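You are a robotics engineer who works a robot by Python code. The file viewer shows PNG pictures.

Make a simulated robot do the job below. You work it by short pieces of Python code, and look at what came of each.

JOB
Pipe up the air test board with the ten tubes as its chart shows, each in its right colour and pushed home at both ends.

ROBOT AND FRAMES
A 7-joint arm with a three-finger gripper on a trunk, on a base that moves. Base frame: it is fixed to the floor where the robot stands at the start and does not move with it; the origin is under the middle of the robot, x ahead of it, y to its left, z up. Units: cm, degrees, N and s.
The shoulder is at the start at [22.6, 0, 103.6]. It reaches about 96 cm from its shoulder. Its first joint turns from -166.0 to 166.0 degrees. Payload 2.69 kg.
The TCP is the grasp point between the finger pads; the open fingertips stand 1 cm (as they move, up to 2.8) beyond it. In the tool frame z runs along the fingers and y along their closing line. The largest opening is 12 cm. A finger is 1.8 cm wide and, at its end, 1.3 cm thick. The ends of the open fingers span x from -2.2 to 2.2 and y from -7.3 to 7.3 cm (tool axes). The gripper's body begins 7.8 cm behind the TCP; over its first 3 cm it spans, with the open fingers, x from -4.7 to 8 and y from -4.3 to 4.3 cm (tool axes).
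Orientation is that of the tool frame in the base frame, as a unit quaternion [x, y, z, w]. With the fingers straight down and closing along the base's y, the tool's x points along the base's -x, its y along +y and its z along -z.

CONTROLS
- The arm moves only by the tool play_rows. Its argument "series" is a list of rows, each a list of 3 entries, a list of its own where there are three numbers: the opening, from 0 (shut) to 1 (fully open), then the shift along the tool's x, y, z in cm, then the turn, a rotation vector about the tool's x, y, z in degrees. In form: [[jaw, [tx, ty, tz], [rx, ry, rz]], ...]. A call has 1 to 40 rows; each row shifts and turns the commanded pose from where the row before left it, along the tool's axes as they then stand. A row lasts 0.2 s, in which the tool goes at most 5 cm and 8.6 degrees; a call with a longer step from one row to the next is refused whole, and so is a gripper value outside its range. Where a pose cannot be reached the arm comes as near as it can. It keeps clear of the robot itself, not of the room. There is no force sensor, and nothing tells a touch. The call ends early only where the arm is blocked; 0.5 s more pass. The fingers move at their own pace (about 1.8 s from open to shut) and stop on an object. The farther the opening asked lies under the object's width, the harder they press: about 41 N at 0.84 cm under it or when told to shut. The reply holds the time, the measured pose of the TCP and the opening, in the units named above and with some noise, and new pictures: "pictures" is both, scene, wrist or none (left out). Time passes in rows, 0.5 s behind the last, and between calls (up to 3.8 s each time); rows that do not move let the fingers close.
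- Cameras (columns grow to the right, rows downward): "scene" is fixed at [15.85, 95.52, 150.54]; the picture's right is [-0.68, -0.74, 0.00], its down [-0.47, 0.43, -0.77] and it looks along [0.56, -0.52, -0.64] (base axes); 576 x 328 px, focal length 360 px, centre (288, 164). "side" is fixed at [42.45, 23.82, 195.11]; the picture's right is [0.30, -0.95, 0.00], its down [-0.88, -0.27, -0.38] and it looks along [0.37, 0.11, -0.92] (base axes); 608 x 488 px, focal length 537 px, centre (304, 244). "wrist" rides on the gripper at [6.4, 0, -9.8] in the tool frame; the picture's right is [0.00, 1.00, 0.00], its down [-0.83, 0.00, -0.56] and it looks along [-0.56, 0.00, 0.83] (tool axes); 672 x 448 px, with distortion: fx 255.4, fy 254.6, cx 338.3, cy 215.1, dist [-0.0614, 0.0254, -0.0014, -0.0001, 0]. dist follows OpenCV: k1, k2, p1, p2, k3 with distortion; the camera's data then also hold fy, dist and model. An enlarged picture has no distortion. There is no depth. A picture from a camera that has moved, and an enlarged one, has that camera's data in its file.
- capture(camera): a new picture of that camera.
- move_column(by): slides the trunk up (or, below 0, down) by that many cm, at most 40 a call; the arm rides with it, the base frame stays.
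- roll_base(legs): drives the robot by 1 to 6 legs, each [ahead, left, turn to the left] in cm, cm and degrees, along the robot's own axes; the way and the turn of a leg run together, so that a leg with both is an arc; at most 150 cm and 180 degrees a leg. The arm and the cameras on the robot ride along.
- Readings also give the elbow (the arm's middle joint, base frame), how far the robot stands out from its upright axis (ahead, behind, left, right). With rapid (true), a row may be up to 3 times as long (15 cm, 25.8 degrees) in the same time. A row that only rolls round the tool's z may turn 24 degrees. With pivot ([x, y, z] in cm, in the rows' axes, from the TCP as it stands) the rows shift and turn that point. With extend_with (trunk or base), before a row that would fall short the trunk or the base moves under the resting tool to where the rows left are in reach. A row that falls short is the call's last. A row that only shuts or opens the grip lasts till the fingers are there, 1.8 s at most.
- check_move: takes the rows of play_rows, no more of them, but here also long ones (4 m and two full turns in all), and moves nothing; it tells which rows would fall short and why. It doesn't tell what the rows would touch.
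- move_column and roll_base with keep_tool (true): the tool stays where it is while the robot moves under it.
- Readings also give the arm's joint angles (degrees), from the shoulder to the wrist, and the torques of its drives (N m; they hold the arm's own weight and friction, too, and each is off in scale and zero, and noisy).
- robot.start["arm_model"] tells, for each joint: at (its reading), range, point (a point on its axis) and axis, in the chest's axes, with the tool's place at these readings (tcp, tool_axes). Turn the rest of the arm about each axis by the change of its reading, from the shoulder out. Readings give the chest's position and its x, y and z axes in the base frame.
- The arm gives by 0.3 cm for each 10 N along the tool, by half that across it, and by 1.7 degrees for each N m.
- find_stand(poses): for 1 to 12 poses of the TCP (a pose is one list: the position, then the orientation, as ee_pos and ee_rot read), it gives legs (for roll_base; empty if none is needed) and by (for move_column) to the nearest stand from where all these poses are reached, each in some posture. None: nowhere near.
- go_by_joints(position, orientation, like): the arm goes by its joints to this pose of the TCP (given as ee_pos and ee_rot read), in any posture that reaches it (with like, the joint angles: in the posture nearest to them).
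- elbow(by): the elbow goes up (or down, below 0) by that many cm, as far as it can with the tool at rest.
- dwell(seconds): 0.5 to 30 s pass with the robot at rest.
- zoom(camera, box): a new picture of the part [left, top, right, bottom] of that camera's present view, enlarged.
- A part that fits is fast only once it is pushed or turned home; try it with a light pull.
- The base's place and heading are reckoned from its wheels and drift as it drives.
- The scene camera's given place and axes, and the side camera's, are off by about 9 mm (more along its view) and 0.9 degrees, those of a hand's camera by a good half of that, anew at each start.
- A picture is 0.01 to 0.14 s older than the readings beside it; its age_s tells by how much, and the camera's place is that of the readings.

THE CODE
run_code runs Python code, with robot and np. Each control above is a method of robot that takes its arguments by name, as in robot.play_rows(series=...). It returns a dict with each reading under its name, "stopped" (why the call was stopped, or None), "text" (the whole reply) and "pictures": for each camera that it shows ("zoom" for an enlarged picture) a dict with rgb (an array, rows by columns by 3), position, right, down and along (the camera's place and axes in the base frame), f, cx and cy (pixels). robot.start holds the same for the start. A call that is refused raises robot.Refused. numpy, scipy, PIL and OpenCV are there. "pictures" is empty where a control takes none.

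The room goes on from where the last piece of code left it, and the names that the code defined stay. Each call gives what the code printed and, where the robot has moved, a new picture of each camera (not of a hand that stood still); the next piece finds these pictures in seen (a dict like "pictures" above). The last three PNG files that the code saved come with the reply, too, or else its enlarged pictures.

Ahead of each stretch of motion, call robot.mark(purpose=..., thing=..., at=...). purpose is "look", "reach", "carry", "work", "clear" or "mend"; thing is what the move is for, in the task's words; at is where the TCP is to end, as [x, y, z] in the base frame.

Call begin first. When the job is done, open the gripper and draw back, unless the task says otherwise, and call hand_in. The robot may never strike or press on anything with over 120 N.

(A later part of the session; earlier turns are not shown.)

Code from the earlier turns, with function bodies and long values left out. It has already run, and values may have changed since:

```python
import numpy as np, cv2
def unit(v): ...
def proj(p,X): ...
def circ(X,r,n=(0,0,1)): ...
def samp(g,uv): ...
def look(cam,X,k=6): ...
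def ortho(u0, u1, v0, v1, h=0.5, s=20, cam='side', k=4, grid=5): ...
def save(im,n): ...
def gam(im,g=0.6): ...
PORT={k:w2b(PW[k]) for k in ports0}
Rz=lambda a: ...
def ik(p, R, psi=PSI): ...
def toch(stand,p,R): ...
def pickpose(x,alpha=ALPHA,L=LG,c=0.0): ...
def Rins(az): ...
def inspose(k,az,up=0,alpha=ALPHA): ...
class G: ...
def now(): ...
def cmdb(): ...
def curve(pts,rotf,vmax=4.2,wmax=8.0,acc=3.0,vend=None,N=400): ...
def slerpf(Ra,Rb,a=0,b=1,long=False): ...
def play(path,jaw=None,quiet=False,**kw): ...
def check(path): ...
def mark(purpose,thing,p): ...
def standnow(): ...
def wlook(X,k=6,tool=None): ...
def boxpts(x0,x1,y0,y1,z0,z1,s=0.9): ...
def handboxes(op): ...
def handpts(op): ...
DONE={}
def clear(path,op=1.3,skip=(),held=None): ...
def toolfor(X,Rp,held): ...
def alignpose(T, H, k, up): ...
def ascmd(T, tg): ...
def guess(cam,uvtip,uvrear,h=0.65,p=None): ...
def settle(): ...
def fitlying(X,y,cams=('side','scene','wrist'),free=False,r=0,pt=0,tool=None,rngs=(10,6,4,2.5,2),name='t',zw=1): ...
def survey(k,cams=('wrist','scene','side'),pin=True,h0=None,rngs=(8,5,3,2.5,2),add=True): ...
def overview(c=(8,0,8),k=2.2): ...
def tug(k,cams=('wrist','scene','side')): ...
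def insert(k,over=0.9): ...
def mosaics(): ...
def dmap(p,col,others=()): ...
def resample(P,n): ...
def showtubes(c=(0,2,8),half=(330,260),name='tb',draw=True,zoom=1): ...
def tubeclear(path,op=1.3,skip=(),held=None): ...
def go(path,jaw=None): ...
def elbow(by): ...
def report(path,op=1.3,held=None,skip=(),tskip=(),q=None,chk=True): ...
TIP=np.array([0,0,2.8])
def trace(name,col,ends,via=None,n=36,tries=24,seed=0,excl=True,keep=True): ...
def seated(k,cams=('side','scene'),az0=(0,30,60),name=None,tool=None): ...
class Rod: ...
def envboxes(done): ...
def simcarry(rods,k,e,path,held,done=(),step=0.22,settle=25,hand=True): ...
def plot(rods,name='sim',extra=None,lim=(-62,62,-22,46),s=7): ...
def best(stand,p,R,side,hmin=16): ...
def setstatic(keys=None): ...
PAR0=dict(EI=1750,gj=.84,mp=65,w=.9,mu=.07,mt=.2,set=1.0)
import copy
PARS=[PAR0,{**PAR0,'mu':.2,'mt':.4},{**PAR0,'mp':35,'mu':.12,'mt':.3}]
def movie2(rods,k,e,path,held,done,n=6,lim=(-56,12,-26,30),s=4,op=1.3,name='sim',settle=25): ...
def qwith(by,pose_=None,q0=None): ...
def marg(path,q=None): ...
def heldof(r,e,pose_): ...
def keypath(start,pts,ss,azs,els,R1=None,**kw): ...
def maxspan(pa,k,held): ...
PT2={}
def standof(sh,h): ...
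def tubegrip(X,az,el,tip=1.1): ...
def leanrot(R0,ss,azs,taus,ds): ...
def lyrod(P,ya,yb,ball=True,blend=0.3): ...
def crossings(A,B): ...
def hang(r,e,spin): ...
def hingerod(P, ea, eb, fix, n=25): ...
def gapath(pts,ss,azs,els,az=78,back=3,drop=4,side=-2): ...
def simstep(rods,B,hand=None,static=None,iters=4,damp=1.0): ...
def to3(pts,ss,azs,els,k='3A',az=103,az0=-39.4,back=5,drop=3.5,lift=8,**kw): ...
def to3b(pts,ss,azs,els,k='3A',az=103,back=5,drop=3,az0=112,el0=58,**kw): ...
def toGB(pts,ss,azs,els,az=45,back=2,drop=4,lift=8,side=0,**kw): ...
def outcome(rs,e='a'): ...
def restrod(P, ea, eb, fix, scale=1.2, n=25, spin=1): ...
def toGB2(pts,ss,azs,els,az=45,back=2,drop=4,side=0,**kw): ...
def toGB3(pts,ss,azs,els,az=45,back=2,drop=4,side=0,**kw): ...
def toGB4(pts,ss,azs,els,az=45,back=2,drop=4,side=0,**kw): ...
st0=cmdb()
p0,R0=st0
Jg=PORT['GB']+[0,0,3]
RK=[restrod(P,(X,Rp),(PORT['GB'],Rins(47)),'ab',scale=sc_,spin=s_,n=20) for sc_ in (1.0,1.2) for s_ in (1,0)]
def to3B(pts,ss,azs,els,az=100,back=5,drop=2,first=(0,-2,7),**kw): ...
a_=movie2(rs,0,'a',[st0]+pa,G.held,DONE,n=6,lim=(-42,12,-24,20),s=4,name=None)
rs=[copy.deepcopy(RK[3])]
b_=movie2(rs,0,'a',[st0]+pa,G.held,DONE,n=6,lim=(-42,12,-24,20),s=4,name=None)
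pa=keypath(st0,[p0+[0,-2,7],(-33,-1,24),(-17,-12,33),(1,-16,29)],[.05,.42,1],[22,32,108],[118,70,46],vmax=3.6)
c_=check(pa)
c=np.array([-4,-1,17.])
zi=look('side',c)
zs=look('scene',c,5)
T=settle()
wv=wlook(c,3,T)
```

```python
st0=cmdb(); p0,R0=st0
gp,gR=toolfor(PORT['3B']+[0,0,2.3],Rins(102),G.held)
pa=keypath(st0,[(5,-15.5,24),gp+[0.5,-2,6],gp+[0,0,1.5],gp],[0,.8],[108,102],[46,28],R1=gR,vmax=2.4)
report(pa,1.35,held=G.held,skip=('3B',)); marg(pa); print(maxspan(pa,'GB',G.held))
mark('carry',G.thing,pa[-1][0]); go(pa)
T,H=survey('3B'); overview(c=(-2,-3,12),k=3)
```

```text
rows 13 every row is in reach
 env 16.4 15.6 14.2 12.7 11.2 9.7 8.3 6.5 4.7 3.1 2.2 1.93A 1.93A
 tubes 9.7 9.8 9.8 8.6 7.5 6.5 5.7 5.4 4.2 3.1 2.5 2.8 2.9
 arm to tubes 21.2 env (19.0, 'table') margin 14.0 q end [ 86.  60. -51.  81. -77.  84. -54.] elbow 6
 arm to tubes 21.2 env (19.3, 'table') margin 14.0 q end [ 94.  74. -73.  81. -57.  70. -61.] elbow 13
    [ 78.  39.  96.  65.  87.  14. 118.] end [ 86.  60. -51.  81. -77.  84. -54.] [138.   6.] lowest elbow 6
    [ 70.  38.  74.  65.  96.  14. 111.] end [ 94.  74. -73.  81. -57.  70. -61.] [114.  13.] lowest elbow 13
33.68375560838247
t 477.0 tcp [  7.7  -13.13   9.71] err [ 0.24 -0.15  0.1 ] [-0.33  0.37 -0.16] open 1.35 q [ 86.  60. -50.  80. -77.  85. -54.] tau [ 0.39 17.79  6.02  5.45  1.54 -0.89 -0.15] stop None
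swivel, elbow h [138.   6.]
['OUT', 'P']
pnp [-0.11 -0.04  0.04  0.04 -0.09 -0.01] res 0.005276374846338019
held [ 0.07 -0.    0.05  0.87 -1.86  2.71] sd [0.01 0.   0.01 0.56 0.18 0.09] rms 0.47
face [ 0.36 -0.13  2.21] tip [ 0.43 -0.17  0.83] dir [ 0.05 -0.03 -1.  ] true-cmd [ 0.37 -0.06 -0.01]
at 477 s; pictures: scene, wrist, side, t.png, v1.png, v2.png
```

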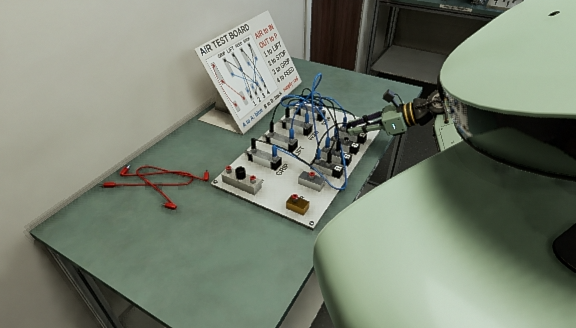

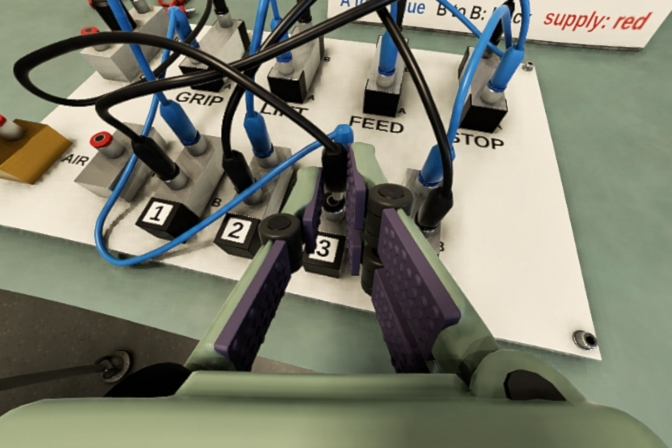

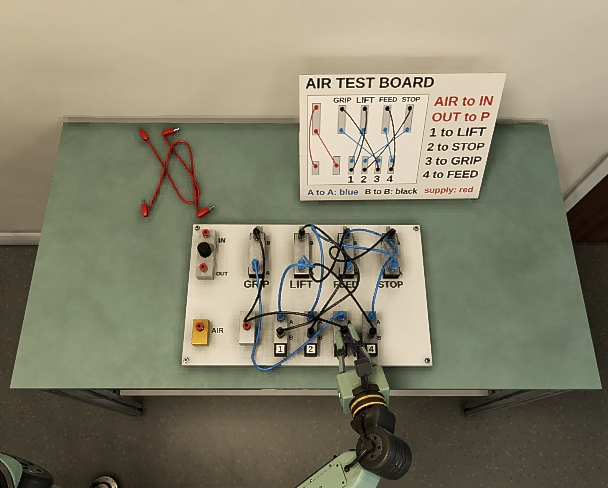

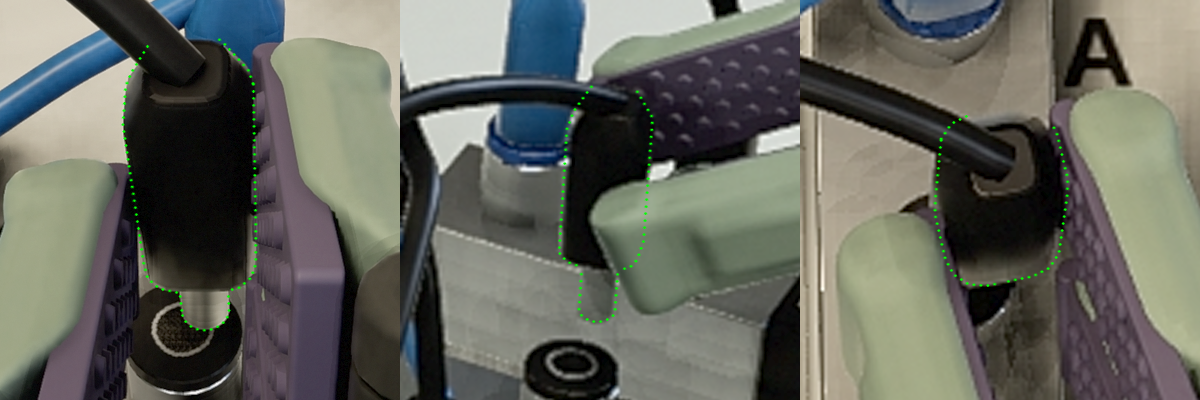

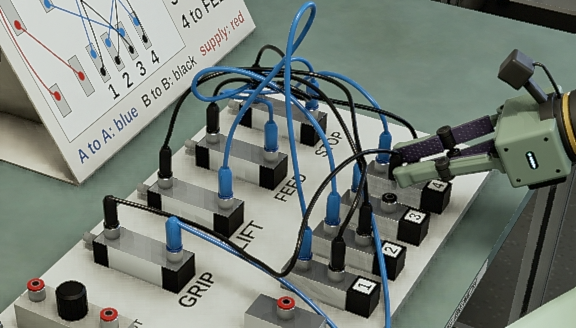

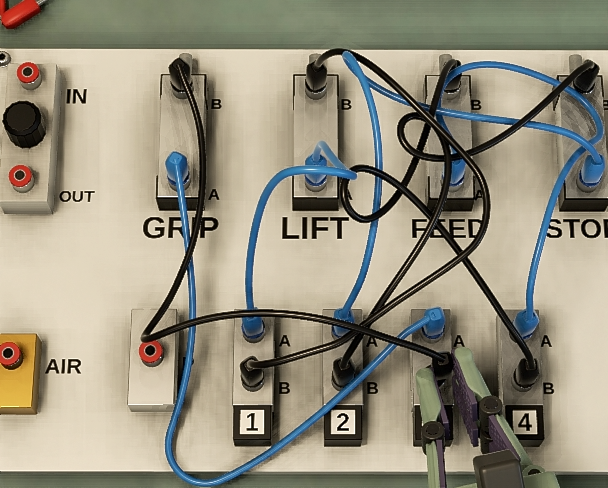

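```python
al=alignpose(T,H,'3B',0); print(H[0],H[1][:,0],clear([al],1.35,skip=('3B',)),clear([al],1.35))
for b in handboxes(1.35)[:3]:
    Q=boxpts(*b,s=.05)@al[1].T+al[0]-PORT['3B']; m=np.linalg.norm(Q[:,:2],axis=1)<0.82; print(Q[m,2].min().round(2) if m.any() else None, np.linalg.norm(Q[Q[:,2]<0,:2],axis=1).min().round(2) if (Q[:,2]<0).any() else None, Q[:,2].min().round(2))
```

```text
[-0.56  0.03  3.47] [-0.9   0.05  0.44] [(0.1, 'v6')] [(0.1, 'v6')]
0.64 None 0.02
1.13 None 1.08
None 0.98 -1.29
at 477 s; pictures: none, as the robot has not moved
```

```python
if insert('3B'):
    f=tug('3B'); print('face',f)
save(gam(wlook(PORT['3B']+[0,0,1],4)['rgb']),'w')
```

```text
stage1 face 0.68 F [1.25 0.49 6.25]
stage2 face 0.02 F [ 3.35  2.95 14.41]
pull F [ 0.37 -3.37 -6.15] face by reading 0.1
['OUT', 'P']
pnp [-0.01 -0.03 -0.03 -0.02 -0.09 -0.06] res 0.002157467399410548
held [-0.02 -0.   -0.   -0.53  1.37  0.04] sd [0.01 0.01 0.01 0.59 0.28 0.15] rms 0.45
face [ 0.03 -0.01 -0.01] tip [ 0.03  0.01 -1.39] dir [ 0.    0.02 -1.  ] true-cmd [ 0.39 -0.07 -0.31]
face -0.011397489529069382
at 482 s; pictures: scene, wrist, side, t.png, w.png
```

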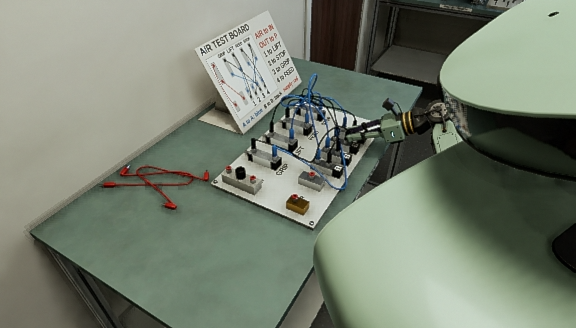

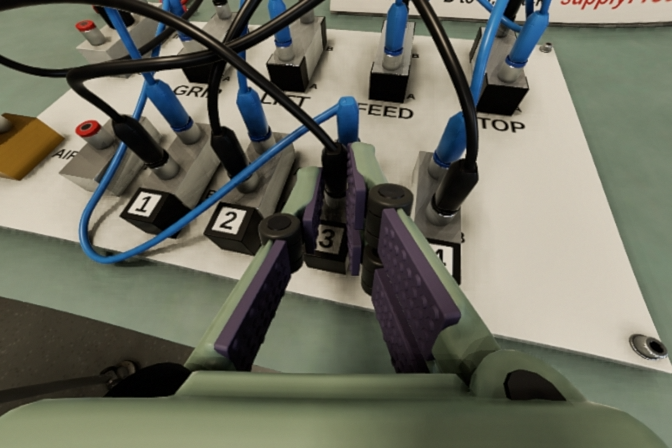

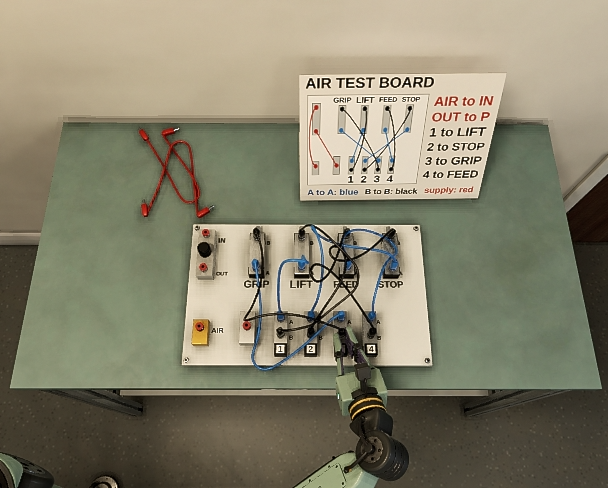

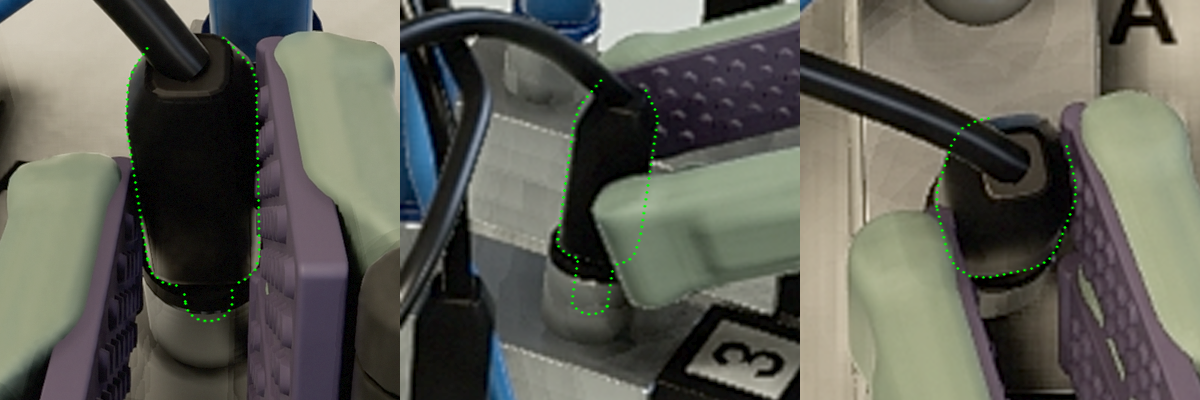

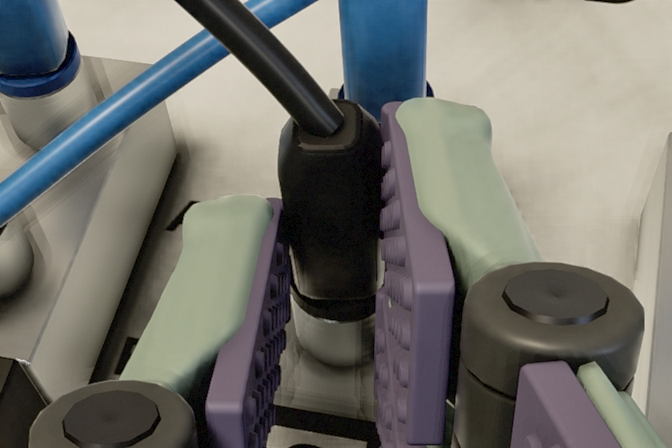

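```python
DONE['3B']='K4'; G.M=mosaics(); J3=PORT['3B']+[0,0,3]
P=trace('K4','K',((J3,unit([-.7,.2,.6])),(Jg,unit([.3,-1,0]))),via=[(1,-9,13.5),(-6,-9,13.5),(-11,-9.5,10),(-12.3,-8.5,7.5),(-10.5,-4,7),(-9,3,8)]); setstatic(); showtubes(c=(-6,-2,8),zoom=1); print(np.round(resample(P,23),1).tolist())
save(ortho(-48,-14,12,46,s=26,k=6),'o1'); save(gam(look('scene',np.array([-31,30,.6]),4.5)['rgb']),'a')
```

```text
K4 cost [2.58] top [-6.51 -8.53 13.84]
[[6.9, -10.2, 8.3], [5.4, -9.8, 9.6], [3.9, -9.6, 10.8], [2.2, -9.4, 11.9], [0.4, -9.0, 12.7], [-1.5, -8.6, 13.2], [-3.4, -8.5, 13.5], [-5.4, -8.5, 13.8], [-7.4, -8.6, 13.8], [-9.3, -8.8, 13.3], [-10.9, -9.0, 12.1], [-11.9, -8.7, 10.5], [-12.2, -7.6, 8.9], [-11.6, -5.9, 8.0], [-10.9, -4.1, 7.6], [-10.3, -2.2, 7.4], [-9.9, -0.3, 7.4], [-9.6, 1.7, 7.5], [-9.4, 3.7, 7.6], [-9.6, 5.7, 7.8], [-10.0, 7.6, 8.0], [-10.5, 9.5, 8.5], [-11.0, 11.4, 8.7]]
at 482 s; pictures: tb.png, o1.png, a.png
```

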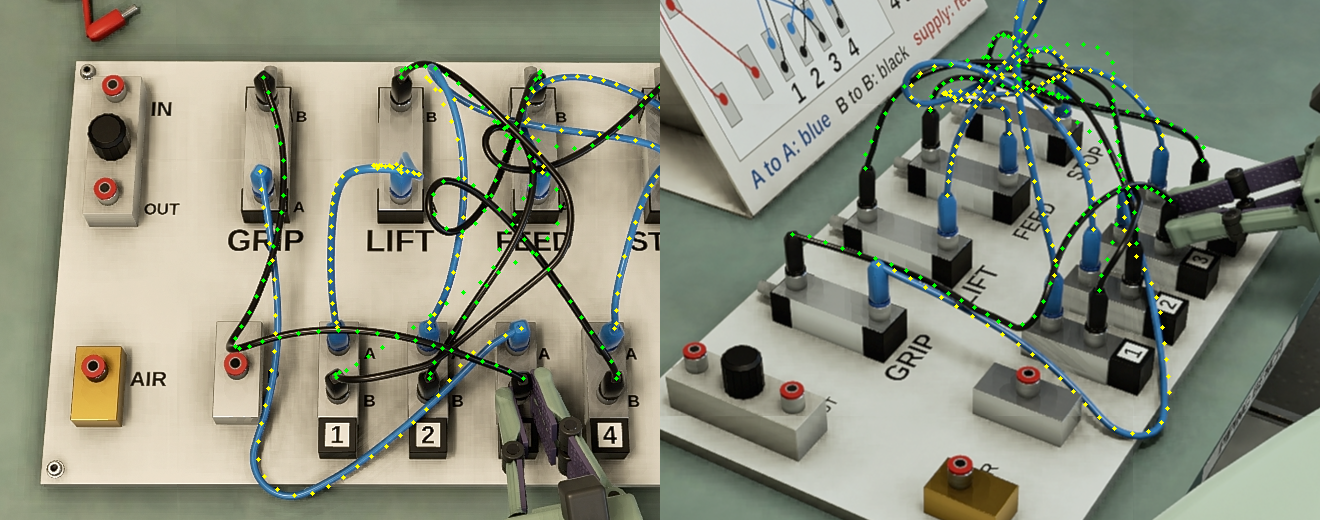

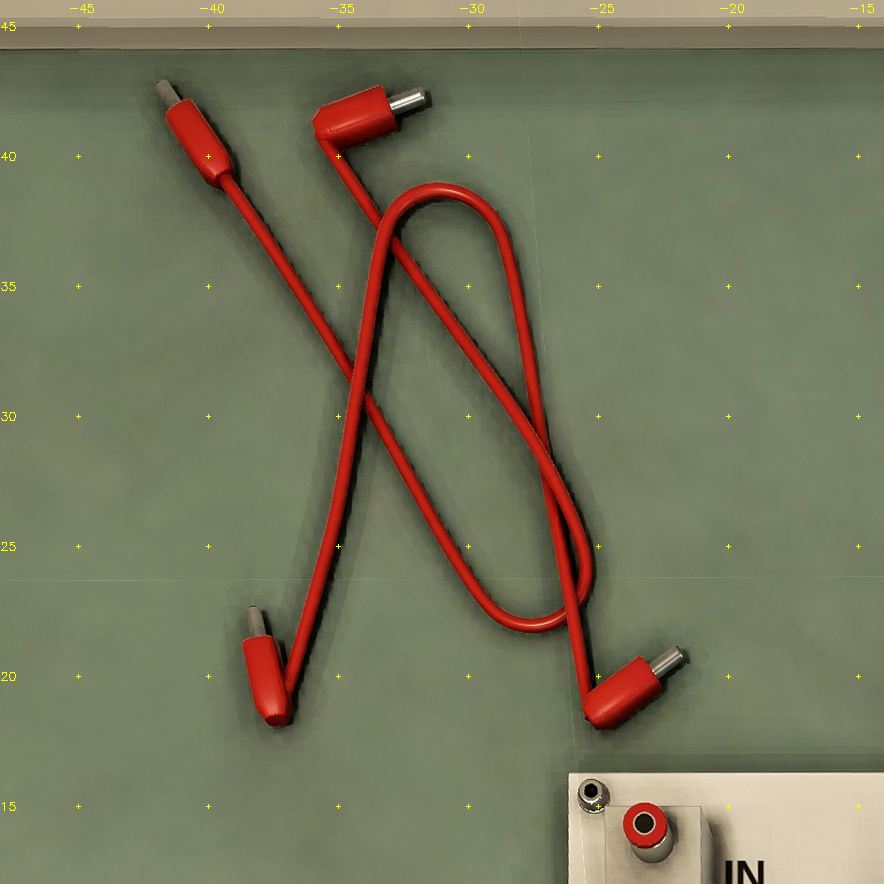

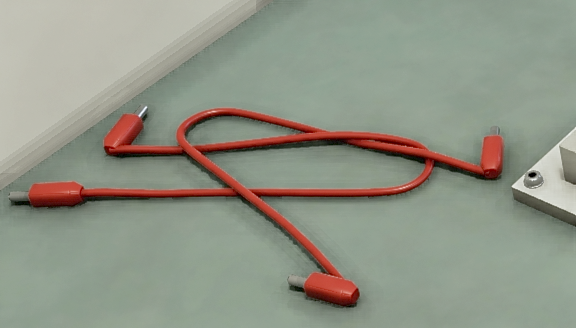

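```python
z=look('side',np.array([-40.5,41,.6])); X,y=guess('side',proj(z,np.array([[-41.8,42.8,.5]]))[0],proj(z,np.array([[-39.5,39.2,.5]]))[0],p=z); xr=fitlying(X,y,cams=('side','scene'))
stN=standnow(); print(stN)
for sh,h in [((-47,-40),62),((-49,-37),62),((-45,-37),62),((-52,-38),62)]:
    s=standof(sh,h); P_=pickpose(xr); Q,ps,E=ik(*toch(s,*P_),np.arange(50,130,10.)); ok=(Q[:,1]>0)&(Q[:,5]>0) if len(Q) else []
    print(sh,[best(s,*pickpose(xr,alpha=a),1) for a in (28,34)],Q[ok][:,6].round(0) if len(Q) else None,Q[ok][:1,3].round(0) if len(Q) else None)
print([clear([pickpose(xr,alpha=a)],2.7,skip=('table',)) for a in (28,34)])
kz=look('side',np.array([-22.2,8,6.9])); ks=look('scene',np.array([-22.2,8,6]))
ims=[]
for v in (kz,ks):
    im=gam(v['rgb']).copy()
    for hh in (6.9,4.3):
        for q in proj(v,circ(np.array([-22.22,8.02,hh]),1.5)): cv2.circle(im,tuple(np.round(q).astype(int)),1,(0,255,0),-1)
    ims.append(im[:328] if v is ks else im[80:408])
save(np.hstack(ims),'a')
```

```text
length 4.27
plug [-40.95  41.52   0.65 123.72  -0.02  -0.  ] hand off [0. 0. 0.] sd [0.01 0.01 0.   0.23 0.1  0.1 ] rms 0.42
[-57.49 -60.07  62.33  -0.04]
(-47, -40) [1, 15] [140. 142. 144. 145. 146. 147. 147. 146.] [27.]
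(-49, -37) [20, 22] [144. 148. 150. 152. 154. 154. 154. 153.] [45.]
(-45, -37) [18, 19] [149. 153. 156. 158. 159. 160. 160. 159.] [49.]
(-52, -38) [9, 19] [138. 141. 143. 145. 146. 146. 146. 146.] [35.]
[[(3.25, 'wall')], [(3.33, 'wall')]]
at 482 s; pictures: t.png, a.png
```

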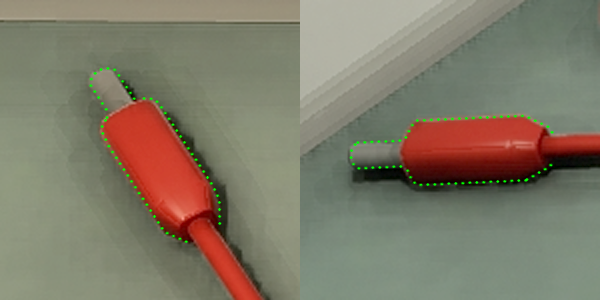

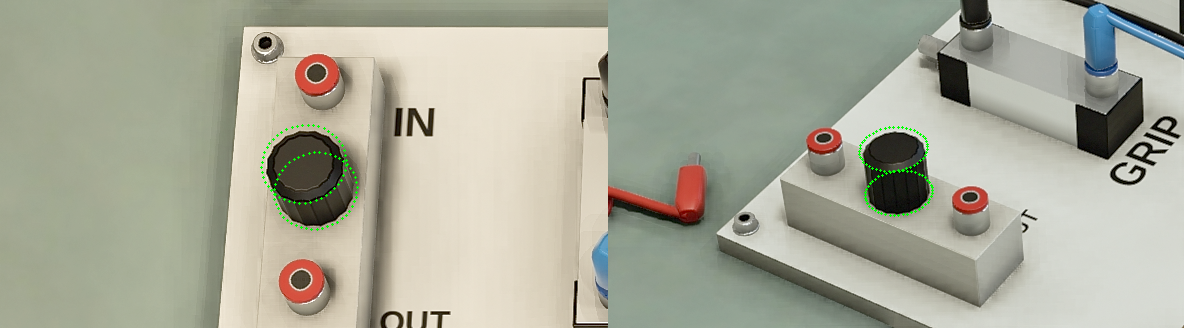

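```python
def finepts(op): return np.vstack([boxpts(*b,s=.15) for b in handboxes(op)[:5]]+[handpts(op)])
def knobd(P_,op):
    Q=finepts(op)@P_[1].T+P_[0]; q=np.stack([np.linalg.norm(Q[:,:2]-[-22.22,8.02],axis=1)-1.42,Q[:,2]-6.85],1); return round(float((np.linalg.norm(np.maximum(q,0),axis=-1)+np.minimum(q.max(-1),0)).min()),2)
for al_ in (28,32):
    print('alpha',al_)
    print(' IN',[(a,knobd(inspose('IN',a,0,al_),1.33),knobd(inspose('IN',a,0,al_),2.2),best(stN,*inspose('IN',a,1,al_),1),tubeclear([inspose('IN',a,0,al_)],2.2)[0]) for a in (-20,0,105,110,115,120,125,135,145)])
for k in ('AIR','OUT','P'): print(k,[(a,best(stN,*inspose(k,a,1),1),clear([inspose(k,a,0)],2.4,skip=(k,'airb','pb','reg'))[0],tubeclear([inspose(k,a,0)],2.4)[0]) for a in (70,90,100,110,120,130)])
```

```text
alpha 28
 IN [(-20, 1.09, 0.81, 6, (10.5, 'K4')), (0, 0.75, 0.33, 7, (10.3, 'K4')), (105, 0.12, 0.12, 26, (1.5, 'K4')), (110, 0.07, 0.07, 26, (0.8, 'K4')), (115, 0.04, 0.04, 26, (0.6, 'K4')), (120, -0.03, -0.03, 27, (0.7, 'B1')), (125, -0.09, -0.1, 27, (-0.0, 'B1')), (135, -0.1, -0.23, 27, (0.2, 'B4')), (145, -0.03, -0.27, 26, (-0.2, 'B1'))]
alpha 32
 IN [(-20, 1.16, 0.89, 6, (10.6, 'K4')), (0, 0.8, 0.39, 8, (10.3, 'K4')), (105, 0.21, 0.21, 26, (2.8, 'K4')), (110, 0.14, 0.14, 26, (2.2, 'K4')), (115, 0.07, 0.07, 26, (2.3, 'K4')), (120, 0.03, 0.03, 25, (0.9, 'B1')), (125, -0.05, -0.07, 26, (-0.1, 'B1')), (135, -0.11, -0.19, 26, (0.1, 'B1')), (145, -0.04, -0.27, 27, (0.0, 'B1'))]
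AIR [(70, -13, (3.14, 'board'), (7.4, 'K4')), (90, -2, (3.14, 'board'), (7.4, 'K4')), (100, 4, (3.14, 'board'), (7.1, 'K4')), (110, 12, (3.14, 'board'), (6.4, 'K4')), (120, 19, (3.14, 'board'), (5.6, 'K4')), (130, 26, (3.14, 'board'), (4.2, 'K4'))]
OUT [(70, 0, (1.98, 'knob'), (8.4, 'B4')), (90, 8, (2.55, 'knob'), (5.6, 'K4')), (100, 14, (2.28, 'knob'), (3.4, 'K4')), (110, 21, (1.97, 'knob'), (1.1, 'K4')), (120, 26, (1.58, 'knob'), (0.2, 'K4')), (130, 27, (1.22, 'knob'), (-0.0, 'K4'))]
P [(70, 1, (3.15, 'board'), (0.7, 'B4')), (90, 14, (3.15, 'board'), (0.4, 'B4')), (100, 22, (2.93, 'v-5'), (0.3, 'B4')), (110, 27, (2.33, '1B'), (0.1, 'B4')), (120, 27, (1.42, '1B'), (-0.0, 'B4')), (130, 27, (0.47, '1B'), (-0.2, 'B4'))]
at 482 s; pictures: none, as the robot has not moved
```

```python
PR1=resample(np.array([(-39.3,39.1,.65),(-37,35.5,.4),(-34.2,31,.28),(-31.5,26,.28),(-29.5,22.8,.28),(-27.8,21.9,.28),(-26.1,22.6,.3),(-25.4,24.5,.7),(-26.9,28,.95),(-30,32.5,.6),(-33,36.8,.3),(-35.5,40.8,.65)]),36)
PR2=resample(np.array([(-37.3,18.4,.65),(-35.5,24,.75),(-34.2,31,.95),(-33.2,36.7,.95),(-32.2,38.2,.8),(-30.6,38.5,.5),(-29,37.3,.3),(-28,33,.28),(-27,28,.3),(-26.1,22.7,.95),(-25.2,18.4,.7)]),36)
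print([np.linalg.norm(np.diff(P_,axis=0),axis=1).sum().round(1) for P_ in (PR1,PR2)])
PT2['R1'],PT2['R2']=PR1,PR2
heap=[lyrod(PR1,123.7,19,blend=.1),lyrod(PR2,101,38,blend=.1)]; h2=copy.deepcopy(heap); B_=envboxes(DONE)
for r in h2: r.spin=0
for i in range(30): simstep(h2,B_)
print([np.abs(a.nodes()-b.nodes()).max().round(2) for a,b in zip(heap,h2)],crossings(h2[0].nodes(),h2[1].nodes()))
hp,hR=pickpose(xr,alpha=30,L=2.2); sR=(hp,hR)
def liftR(pts): return curve([hp,hp+[0,-1,5],*pts],leanrot(hR,[.05,.5,1],[-56,20,95],[30,34,48],[124,100,90]),vmax=3.4,wmax=8)
CAND={'up':liftR([(-38,33,22),(-36,29,38),(-36,26,49)]),'W':liftR([(-47,32,20),(-48,26,36),(-44,22,49)]),'SW':liftR([(-47,26,14),(-50,14,28),(-46,12,49)]),'E':liftR([(-32,36,20),(-26,32,36),(-28,27,49)]),'NW':liftR([(-44,39,22),(-44,36,38),(-42,30,49)])}
ims=[]; RES={}
for k,pa in CAND.items():
    row=[]
    for i,par in enumerate(PARS):
      for spin in (0,1):
        Rod.par=par; rs=copy.deepcopy(h2)
        for r in rs: r.spin=spin
        simcarry(rs,0,'a',[sR]+pa,heldof(rs[0],'a',sR),DONE,settle=20); RES[k,i,spin]=rs
        row.append(plot(rs,None,lim=(-60,-10,4,46),s=4)[:,:200].copy())
    ims.append(np.hstack(row))
Rod.par=PAR0; save(np.vstack(ims),'sim')
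```

```text
[np.float64(43.9), np.float64(43.4)]
[np.float64(0.79), np.float64(1.06)] [(4, 8, -0.6), (12, 20, -0.59), (15, 17, 0.6), (20, 10, -0.63)]
at 482 s; pictures: sim.png
```

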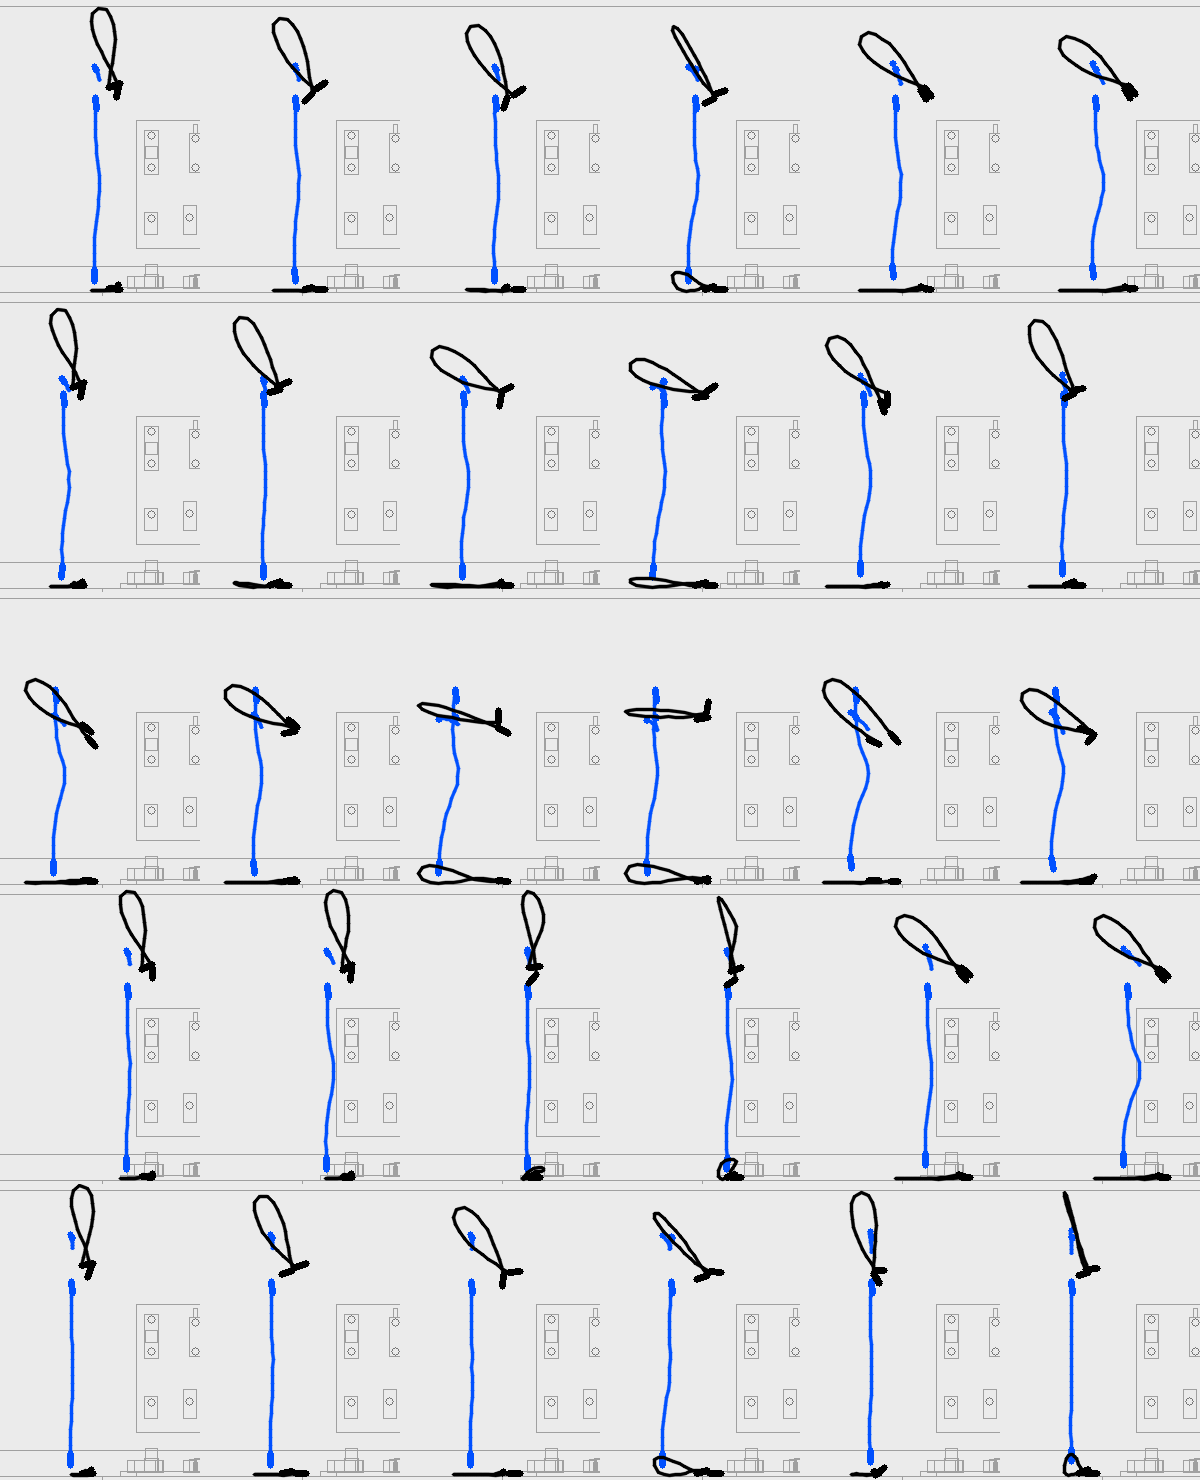

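```python
heap=[lyrod(PR2,255,38,blend=.1),lyrod(PR1,123.7,19,blend=.1)]; h2=copy.deepcopy(heap)
for r in h2: r.spin=0
for i in range(30): simstep(h2,B_)
xc=np.r_[h2[0].plug('a')[0],255,0,0]; hp,hR=pickpose(xc,alpha=31,L=2.2); sR=(hp,hR); print(xc,best(stN,hp,hR,1))
def liftC(pts): return keypath(sR,[hp+[0,0,6],*pts],[.03,.5,1],[75,85,95],[121,65,38],vmax=3.6)
CAND={'up':liftC([(-36,20,22),(-34,24,38),(-35,22,49)]),'W':liftC([(-44,20,22),(-46,22,38),(-45,18,49)]),'S':liftC([(-38,12,22),(-38,12,38),(-42,10,49)]),'N':liftC([(-36,26,22),(-33,30,38),(-34,28,49)]),'E':liftC([(-30,22,22),(-24,24,38),(-26,24,49)])}
ims=[]; RES={}
for k,pa in CAND.items():
    row=[]
    for i,par in enumerate(PARS):
      for spin in (0,1):
        Rod.par=par; rs=copy.deepcopy(h2)
        for r in rs: r.spin=spin
        simcarry(rs,0,'a',[sR]+pa,heldof(rs[0],'a',sR),DONE,settle=20); RES[k,i,spin]=rs
        row.append(plot(rs,None,lim=(-60,-10,4,46),s=4)[:,:200].copy())
    ims.append(np.hstack(row))
Rod.par=PAR0; save(np.vstack(ims),'sim')
```

```text
[-38.23  15.5    0.64 255.     0.     0.  ] 5
at 482 s; pictures: sim.png
```

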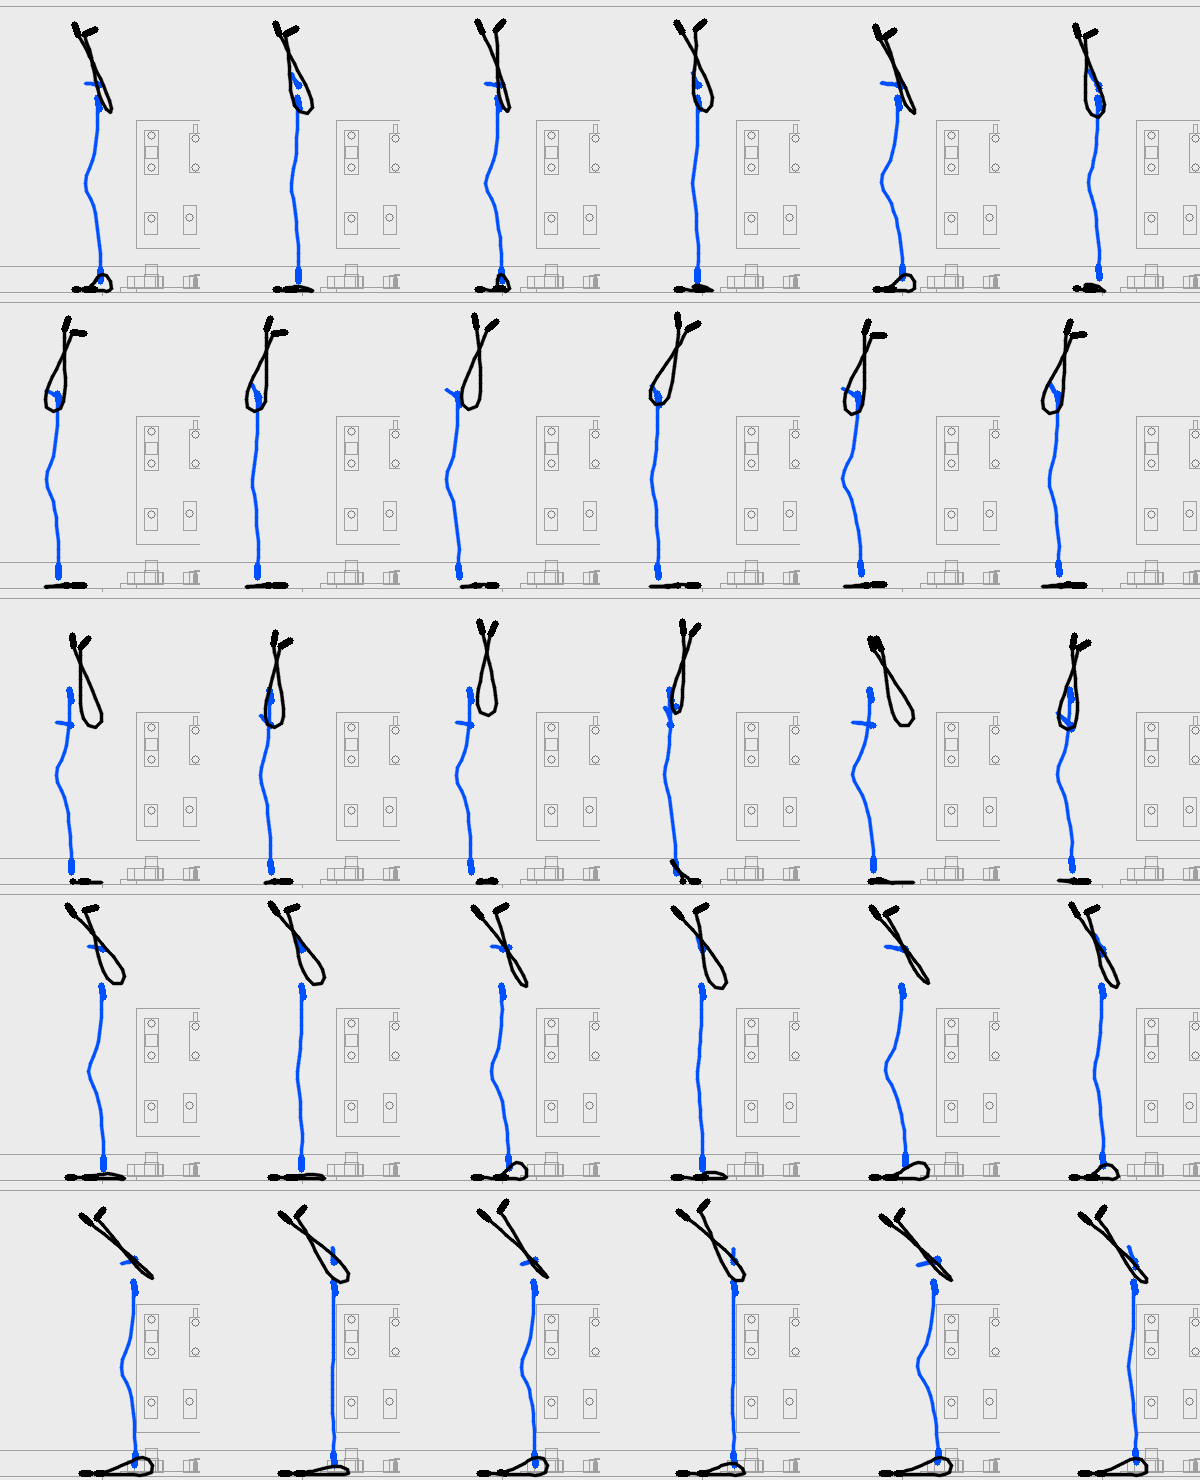

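```python
def tubept(c):
    vs=[look('side',c),look('scene',c)]; D=[dmap(v,'R',[]) for v in vs]; out=[]
    for dv in (-2,0,2):
        g=np.array([[c[0]+dv*.2+du,c[1]+dv,h] for du in np.arange(-.8,.8,.04) for h in np.arange(.2,1.6,.04)]); e=sum(samp(d,proj(v,g))**2 for v,d in zip(vs,D)); out.append(g[e<=e.min()+.3].mean(0))
    return np.array(out)
TP_=tubept(np.array([-35.3,25,.75])); print(TP_)
azt=np.degrees(np.arctan2(*(TP_[2]-TP_[0])[1::-1])); gR_=tubegrip(TP_[1],azt,88,TP_[1][2]-0.12); hov=(gR_[0]+[0,0,3.5],gR_[1]); print(azt,gR_[0])
st0=cmdb(); p0,R0=st0
pa=keypath(st0,[p0-R0[:,2]*6+[0,0,1.2],(3,-23,19),(-18,-17,21),(-32,8,17),hov[0]+[0,-1,4],hov[0]],[.1,.5,.95],[102,95,azt],[28,58,88],R1=hov[1],vmax=4.5)
for by in (0,8,14): marg(pa,qwith(by))
report(pa,2.4,q=qwith(12),skip=('3B',))
```

```text
[[-35.86  23.     0.64]
 [-35.32  25.     0.63]
 [-34.87  27.     0.61]]
76.03650075036714 [-35.34  24.92   2.92]
    [ 65.  23.  60.  17.  77.  19. 117.] end [ 13.  96. -87.  61. -87.  94.  34.] [90. 26.] lowest elbow 5
    [ 71.  38.  79.  17.  57.   3. 117.] end [  11.   85.  -68.   61. -107.  105.   33.] [112.  20.] lowest elbow 4
    [ 50.   1.  25.  17.  98.  38. 109.] end [   8.  115. -122.   61.  -53.   76.   28.] [51. 35.] lowest elbow 13
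    [ 57.  28.  63.  17.  74.  15. 109.] end [ 13.  95. -84.  61. -90.  96.  34.] [93. 25.] lowest elbow 13
    [ 45.   0.   5.  17.  99.  42. 100.] end [   1.  122. -142.   61.  -34.   69.   20.] [31. 39.] lowest elbow 19
    [ 51.  20.  51.  17.  83.  23. 100.] end [ 13. 102. -96.  61. -78.  89.  34.] [79. 29.] lowest elbow 18
rows 24 every row is in reach
 env 0.8v6 2.2 5.0 8.4 9.9 10.5 10.9 10.4 10.6 11.3 11.8 10.9 10.4 10.6 9.7 8.2 7.4 7.5 8.3 9.4 7.9 6.0 4.2 3.5
 tubes 0.7K4 2.1 5.2 7.8 8.5 8.0 7.6 7.9 7.3 6.9 7.1 8.2 10.2 12.6 15.1 16.0 17.2 18.1 19.3 20.7 22.2 23.3 23.4 23.4
 arm to tubes 21.1 env (16.9, 'wall') margin 0.0 q end [   2.  122. -139.   61.  -36.   70.   21.] elbow 38
 arm to tubes 15.5 env (16.9, 'wall') margin 17.0 q end [ 13.  99. -92.  61. -82.  91.  34.] elbow 28
at 482 s; pictures: scene, wrist, side, 1982_zoom.png, 1983_zoom.png
```

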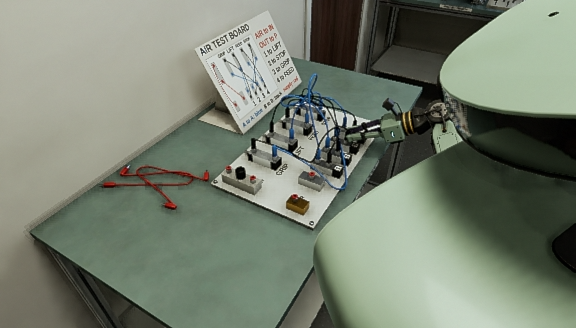

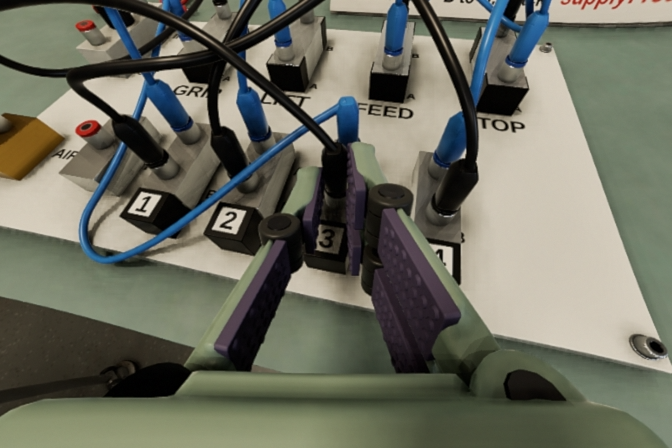

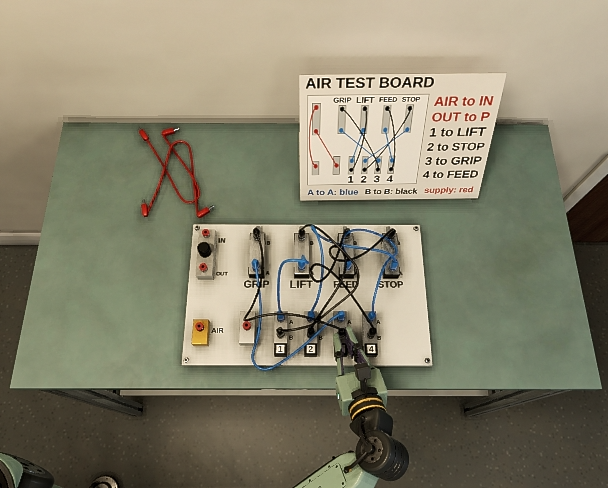

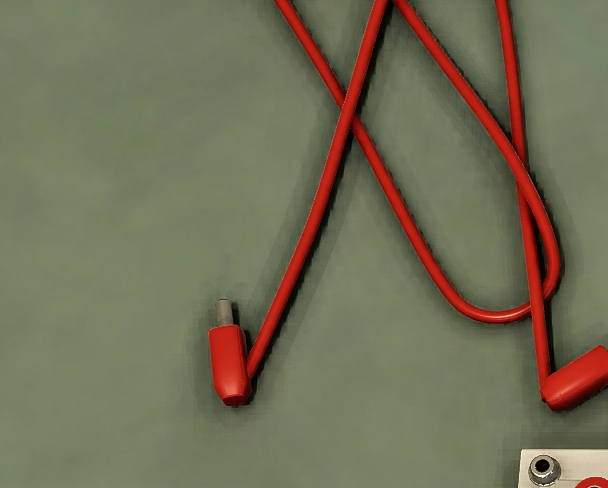

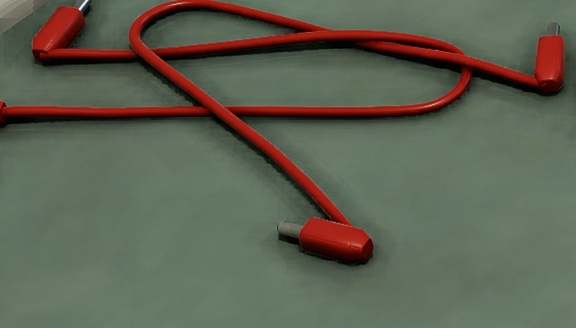

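```python
G.thing='black tube (GRIP B to 3 B)'; pc,Rc=cmdb(); mark('clear',G.thing,pc-Rc[:,2]*3); play([(pc,Rc)],2.3/12,quiet=True); G.held=None
elbow(9); st0=cmdb(); p0,R0=st0
pa=keypath(st0,[p0-R0[:,2]*6+[0,0,1.2],(3,-23,19),(-18,-17,21),(-32,8,17),hov[0]+[0,-1,4],hov[0]],[.1,.5,.95],[102,95,azt],[28,58,88],R1=hov[1],vmax=4.5)
c_=check(pa); print(c_); marg(pa)
if 'every row' in c_:
    G.thing='red tube (AIR to IN)'; mark('reach',G.thing,hov[0]); go(pa)
    T=settle(); w=wlook(TP_[1],2.5,T); im=gam(w['rgb']).copy()
    for q in proj(w,TP_): cv2.circle(im,tuple(np.round(q).astype(int)),3,(0,255,0),-1)
    save(im,'w'); _=seated('3B'); _=seated('GB'); print(T[0]-cmdb()[0])
```

```text
t 483.7 tcp [  7.37 -12.82   7.62] err [0.18 0.1  0.03] [ 0.06  0.29 -0.03] open 2.26 q [ 95.  75. -78.  80. -50.  67. -64.] tau [ 0.22 17.48  8.74  2.98  1.61 -0.56 -0.23] stop None
swivel, elbow h [109.  13.]
every row is in reach
    [ 50.   1.  20.  18.  99.  40. 108.] end [   7.  117. -127.   61.  -48.   74.   26.] [46. 36.] lowest elbow 13
    [ 56.  27.  62.  18.  75.  16. 108.] end [ 13.  96. -85.  61. -88.  95.  34.] [91. 26.] lowest elbow 13
t 489.1 tcp [-35.23  24.84   6.6 ] err [ 0.12 -0.08  0.18] [ 0.03  0.31 -0.06] open 2.26 q [ 13. 102. -95.  60. -78.  90.  33.] tau [ 0.1  20.73  6.93 -0.37  0.1   0.21 -0.26] stop None
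swivel, elbow h [80. 29.]
3B face -0.33 az 14 rms 0.51
GB face -0.05 az 40 rms 0.47
[ 0.23 -0.09  0.04]
at 489 s; pictures: scene, wrist, side, w.png
```

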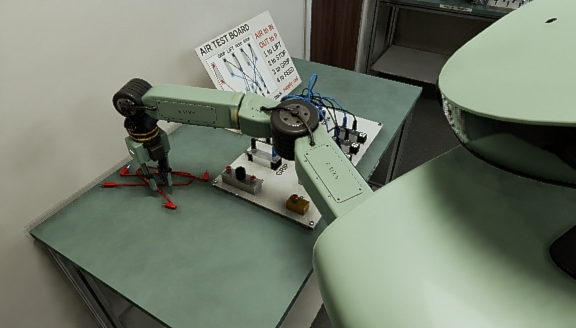

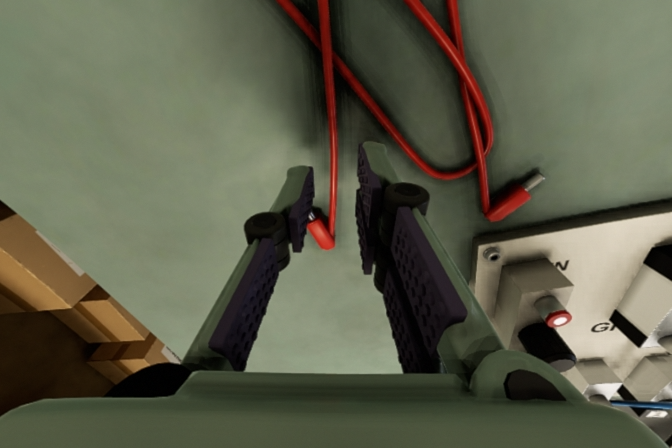

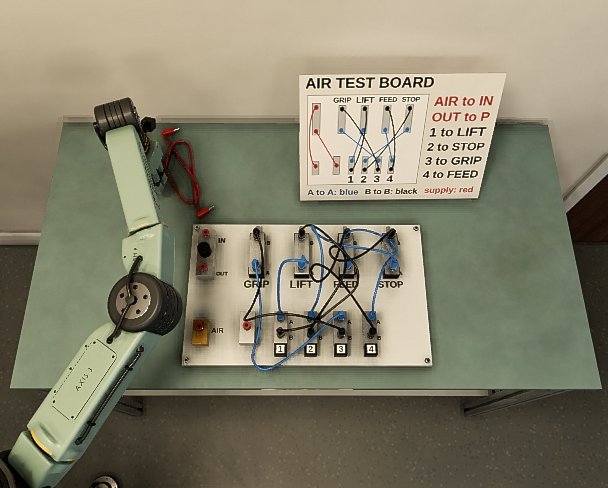

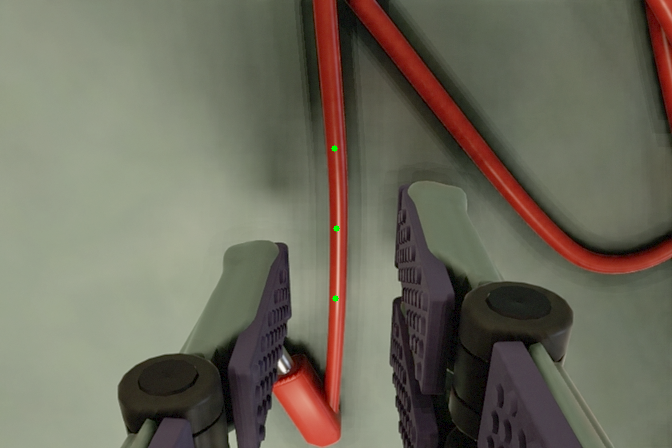

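```python
G.T=T; tg=ascmd(T,gR_); st0=cmdb()
pd=curve([st0[0],tg[0]+[0,0,1.5],tg[0]],slerpf(st0[1],tg[1],0,.6),vmax=1.3,acc=2)
mark('reach',G.thing,gR_[0]); play(pd,1.8/12,quiet=True); p,R=now(); print('tips',p+R@TIP); play([pd[-1]],0.0)
ok=0.2<G.last['opening']<0.55; print(ok)
if ok:
    st0=cmdb(); p0,R0=st0; f=Rz(azt)[:,0]
    pa=curve([p0,p0+[0,0,5]-f*1.5,p0+[0,0,11.5]-f*8,p0+[0,0,10.5]-f*11.5,p0+[0,0,4]-f*6.5,p0+[0,0,.3]-f*2.5],lambda s:R0,vmax=2.2)
    print(len(pa),check(pa),np.round([p for p,R in pa],1).tolist())
save(gam(wlook(TP_[1],3)['rgb']),'w')
```

```text
tips [-35.29  25.05   0.24]
t 491.4 tcp [-35.35  24.96   3.04] err [ 0.23 -0.05  0.16] [-0.    0.1   0.04] open 0.38 q [ 13.  99. -97.  62. -80.  86.  34.] tau [ 0.   20.81  6.77  0.09  0.14  0.14 -0.2 ] stop None
True
16 every row is in reach [[-35.6, 24.9, 3.2], [-35.7, 24.6, 4.2], [-35.9, 23.9, 5.9], [-36.1, 22.8, 7.7], [-36.4, 21.6, 9.5], [-36.8, 20.1, 11.0], [-37.2, 18.5, 12.4], [-37.6, 16.7, 13.4], [-37.9, 15.5, 12.4], [-37.7, 16.4, 10.4], [-37.4, 17.6, 8.7], [-37.1, 18.9, 7.0], [-36.7, 20.3, 5.4], [-36.4, 21.6, 4.2], [-36.2, 22.3, 3.4], [-36.2, 22.6, 3.2]]
at 492 s; pictures: scene, wrist, side, w.png
```

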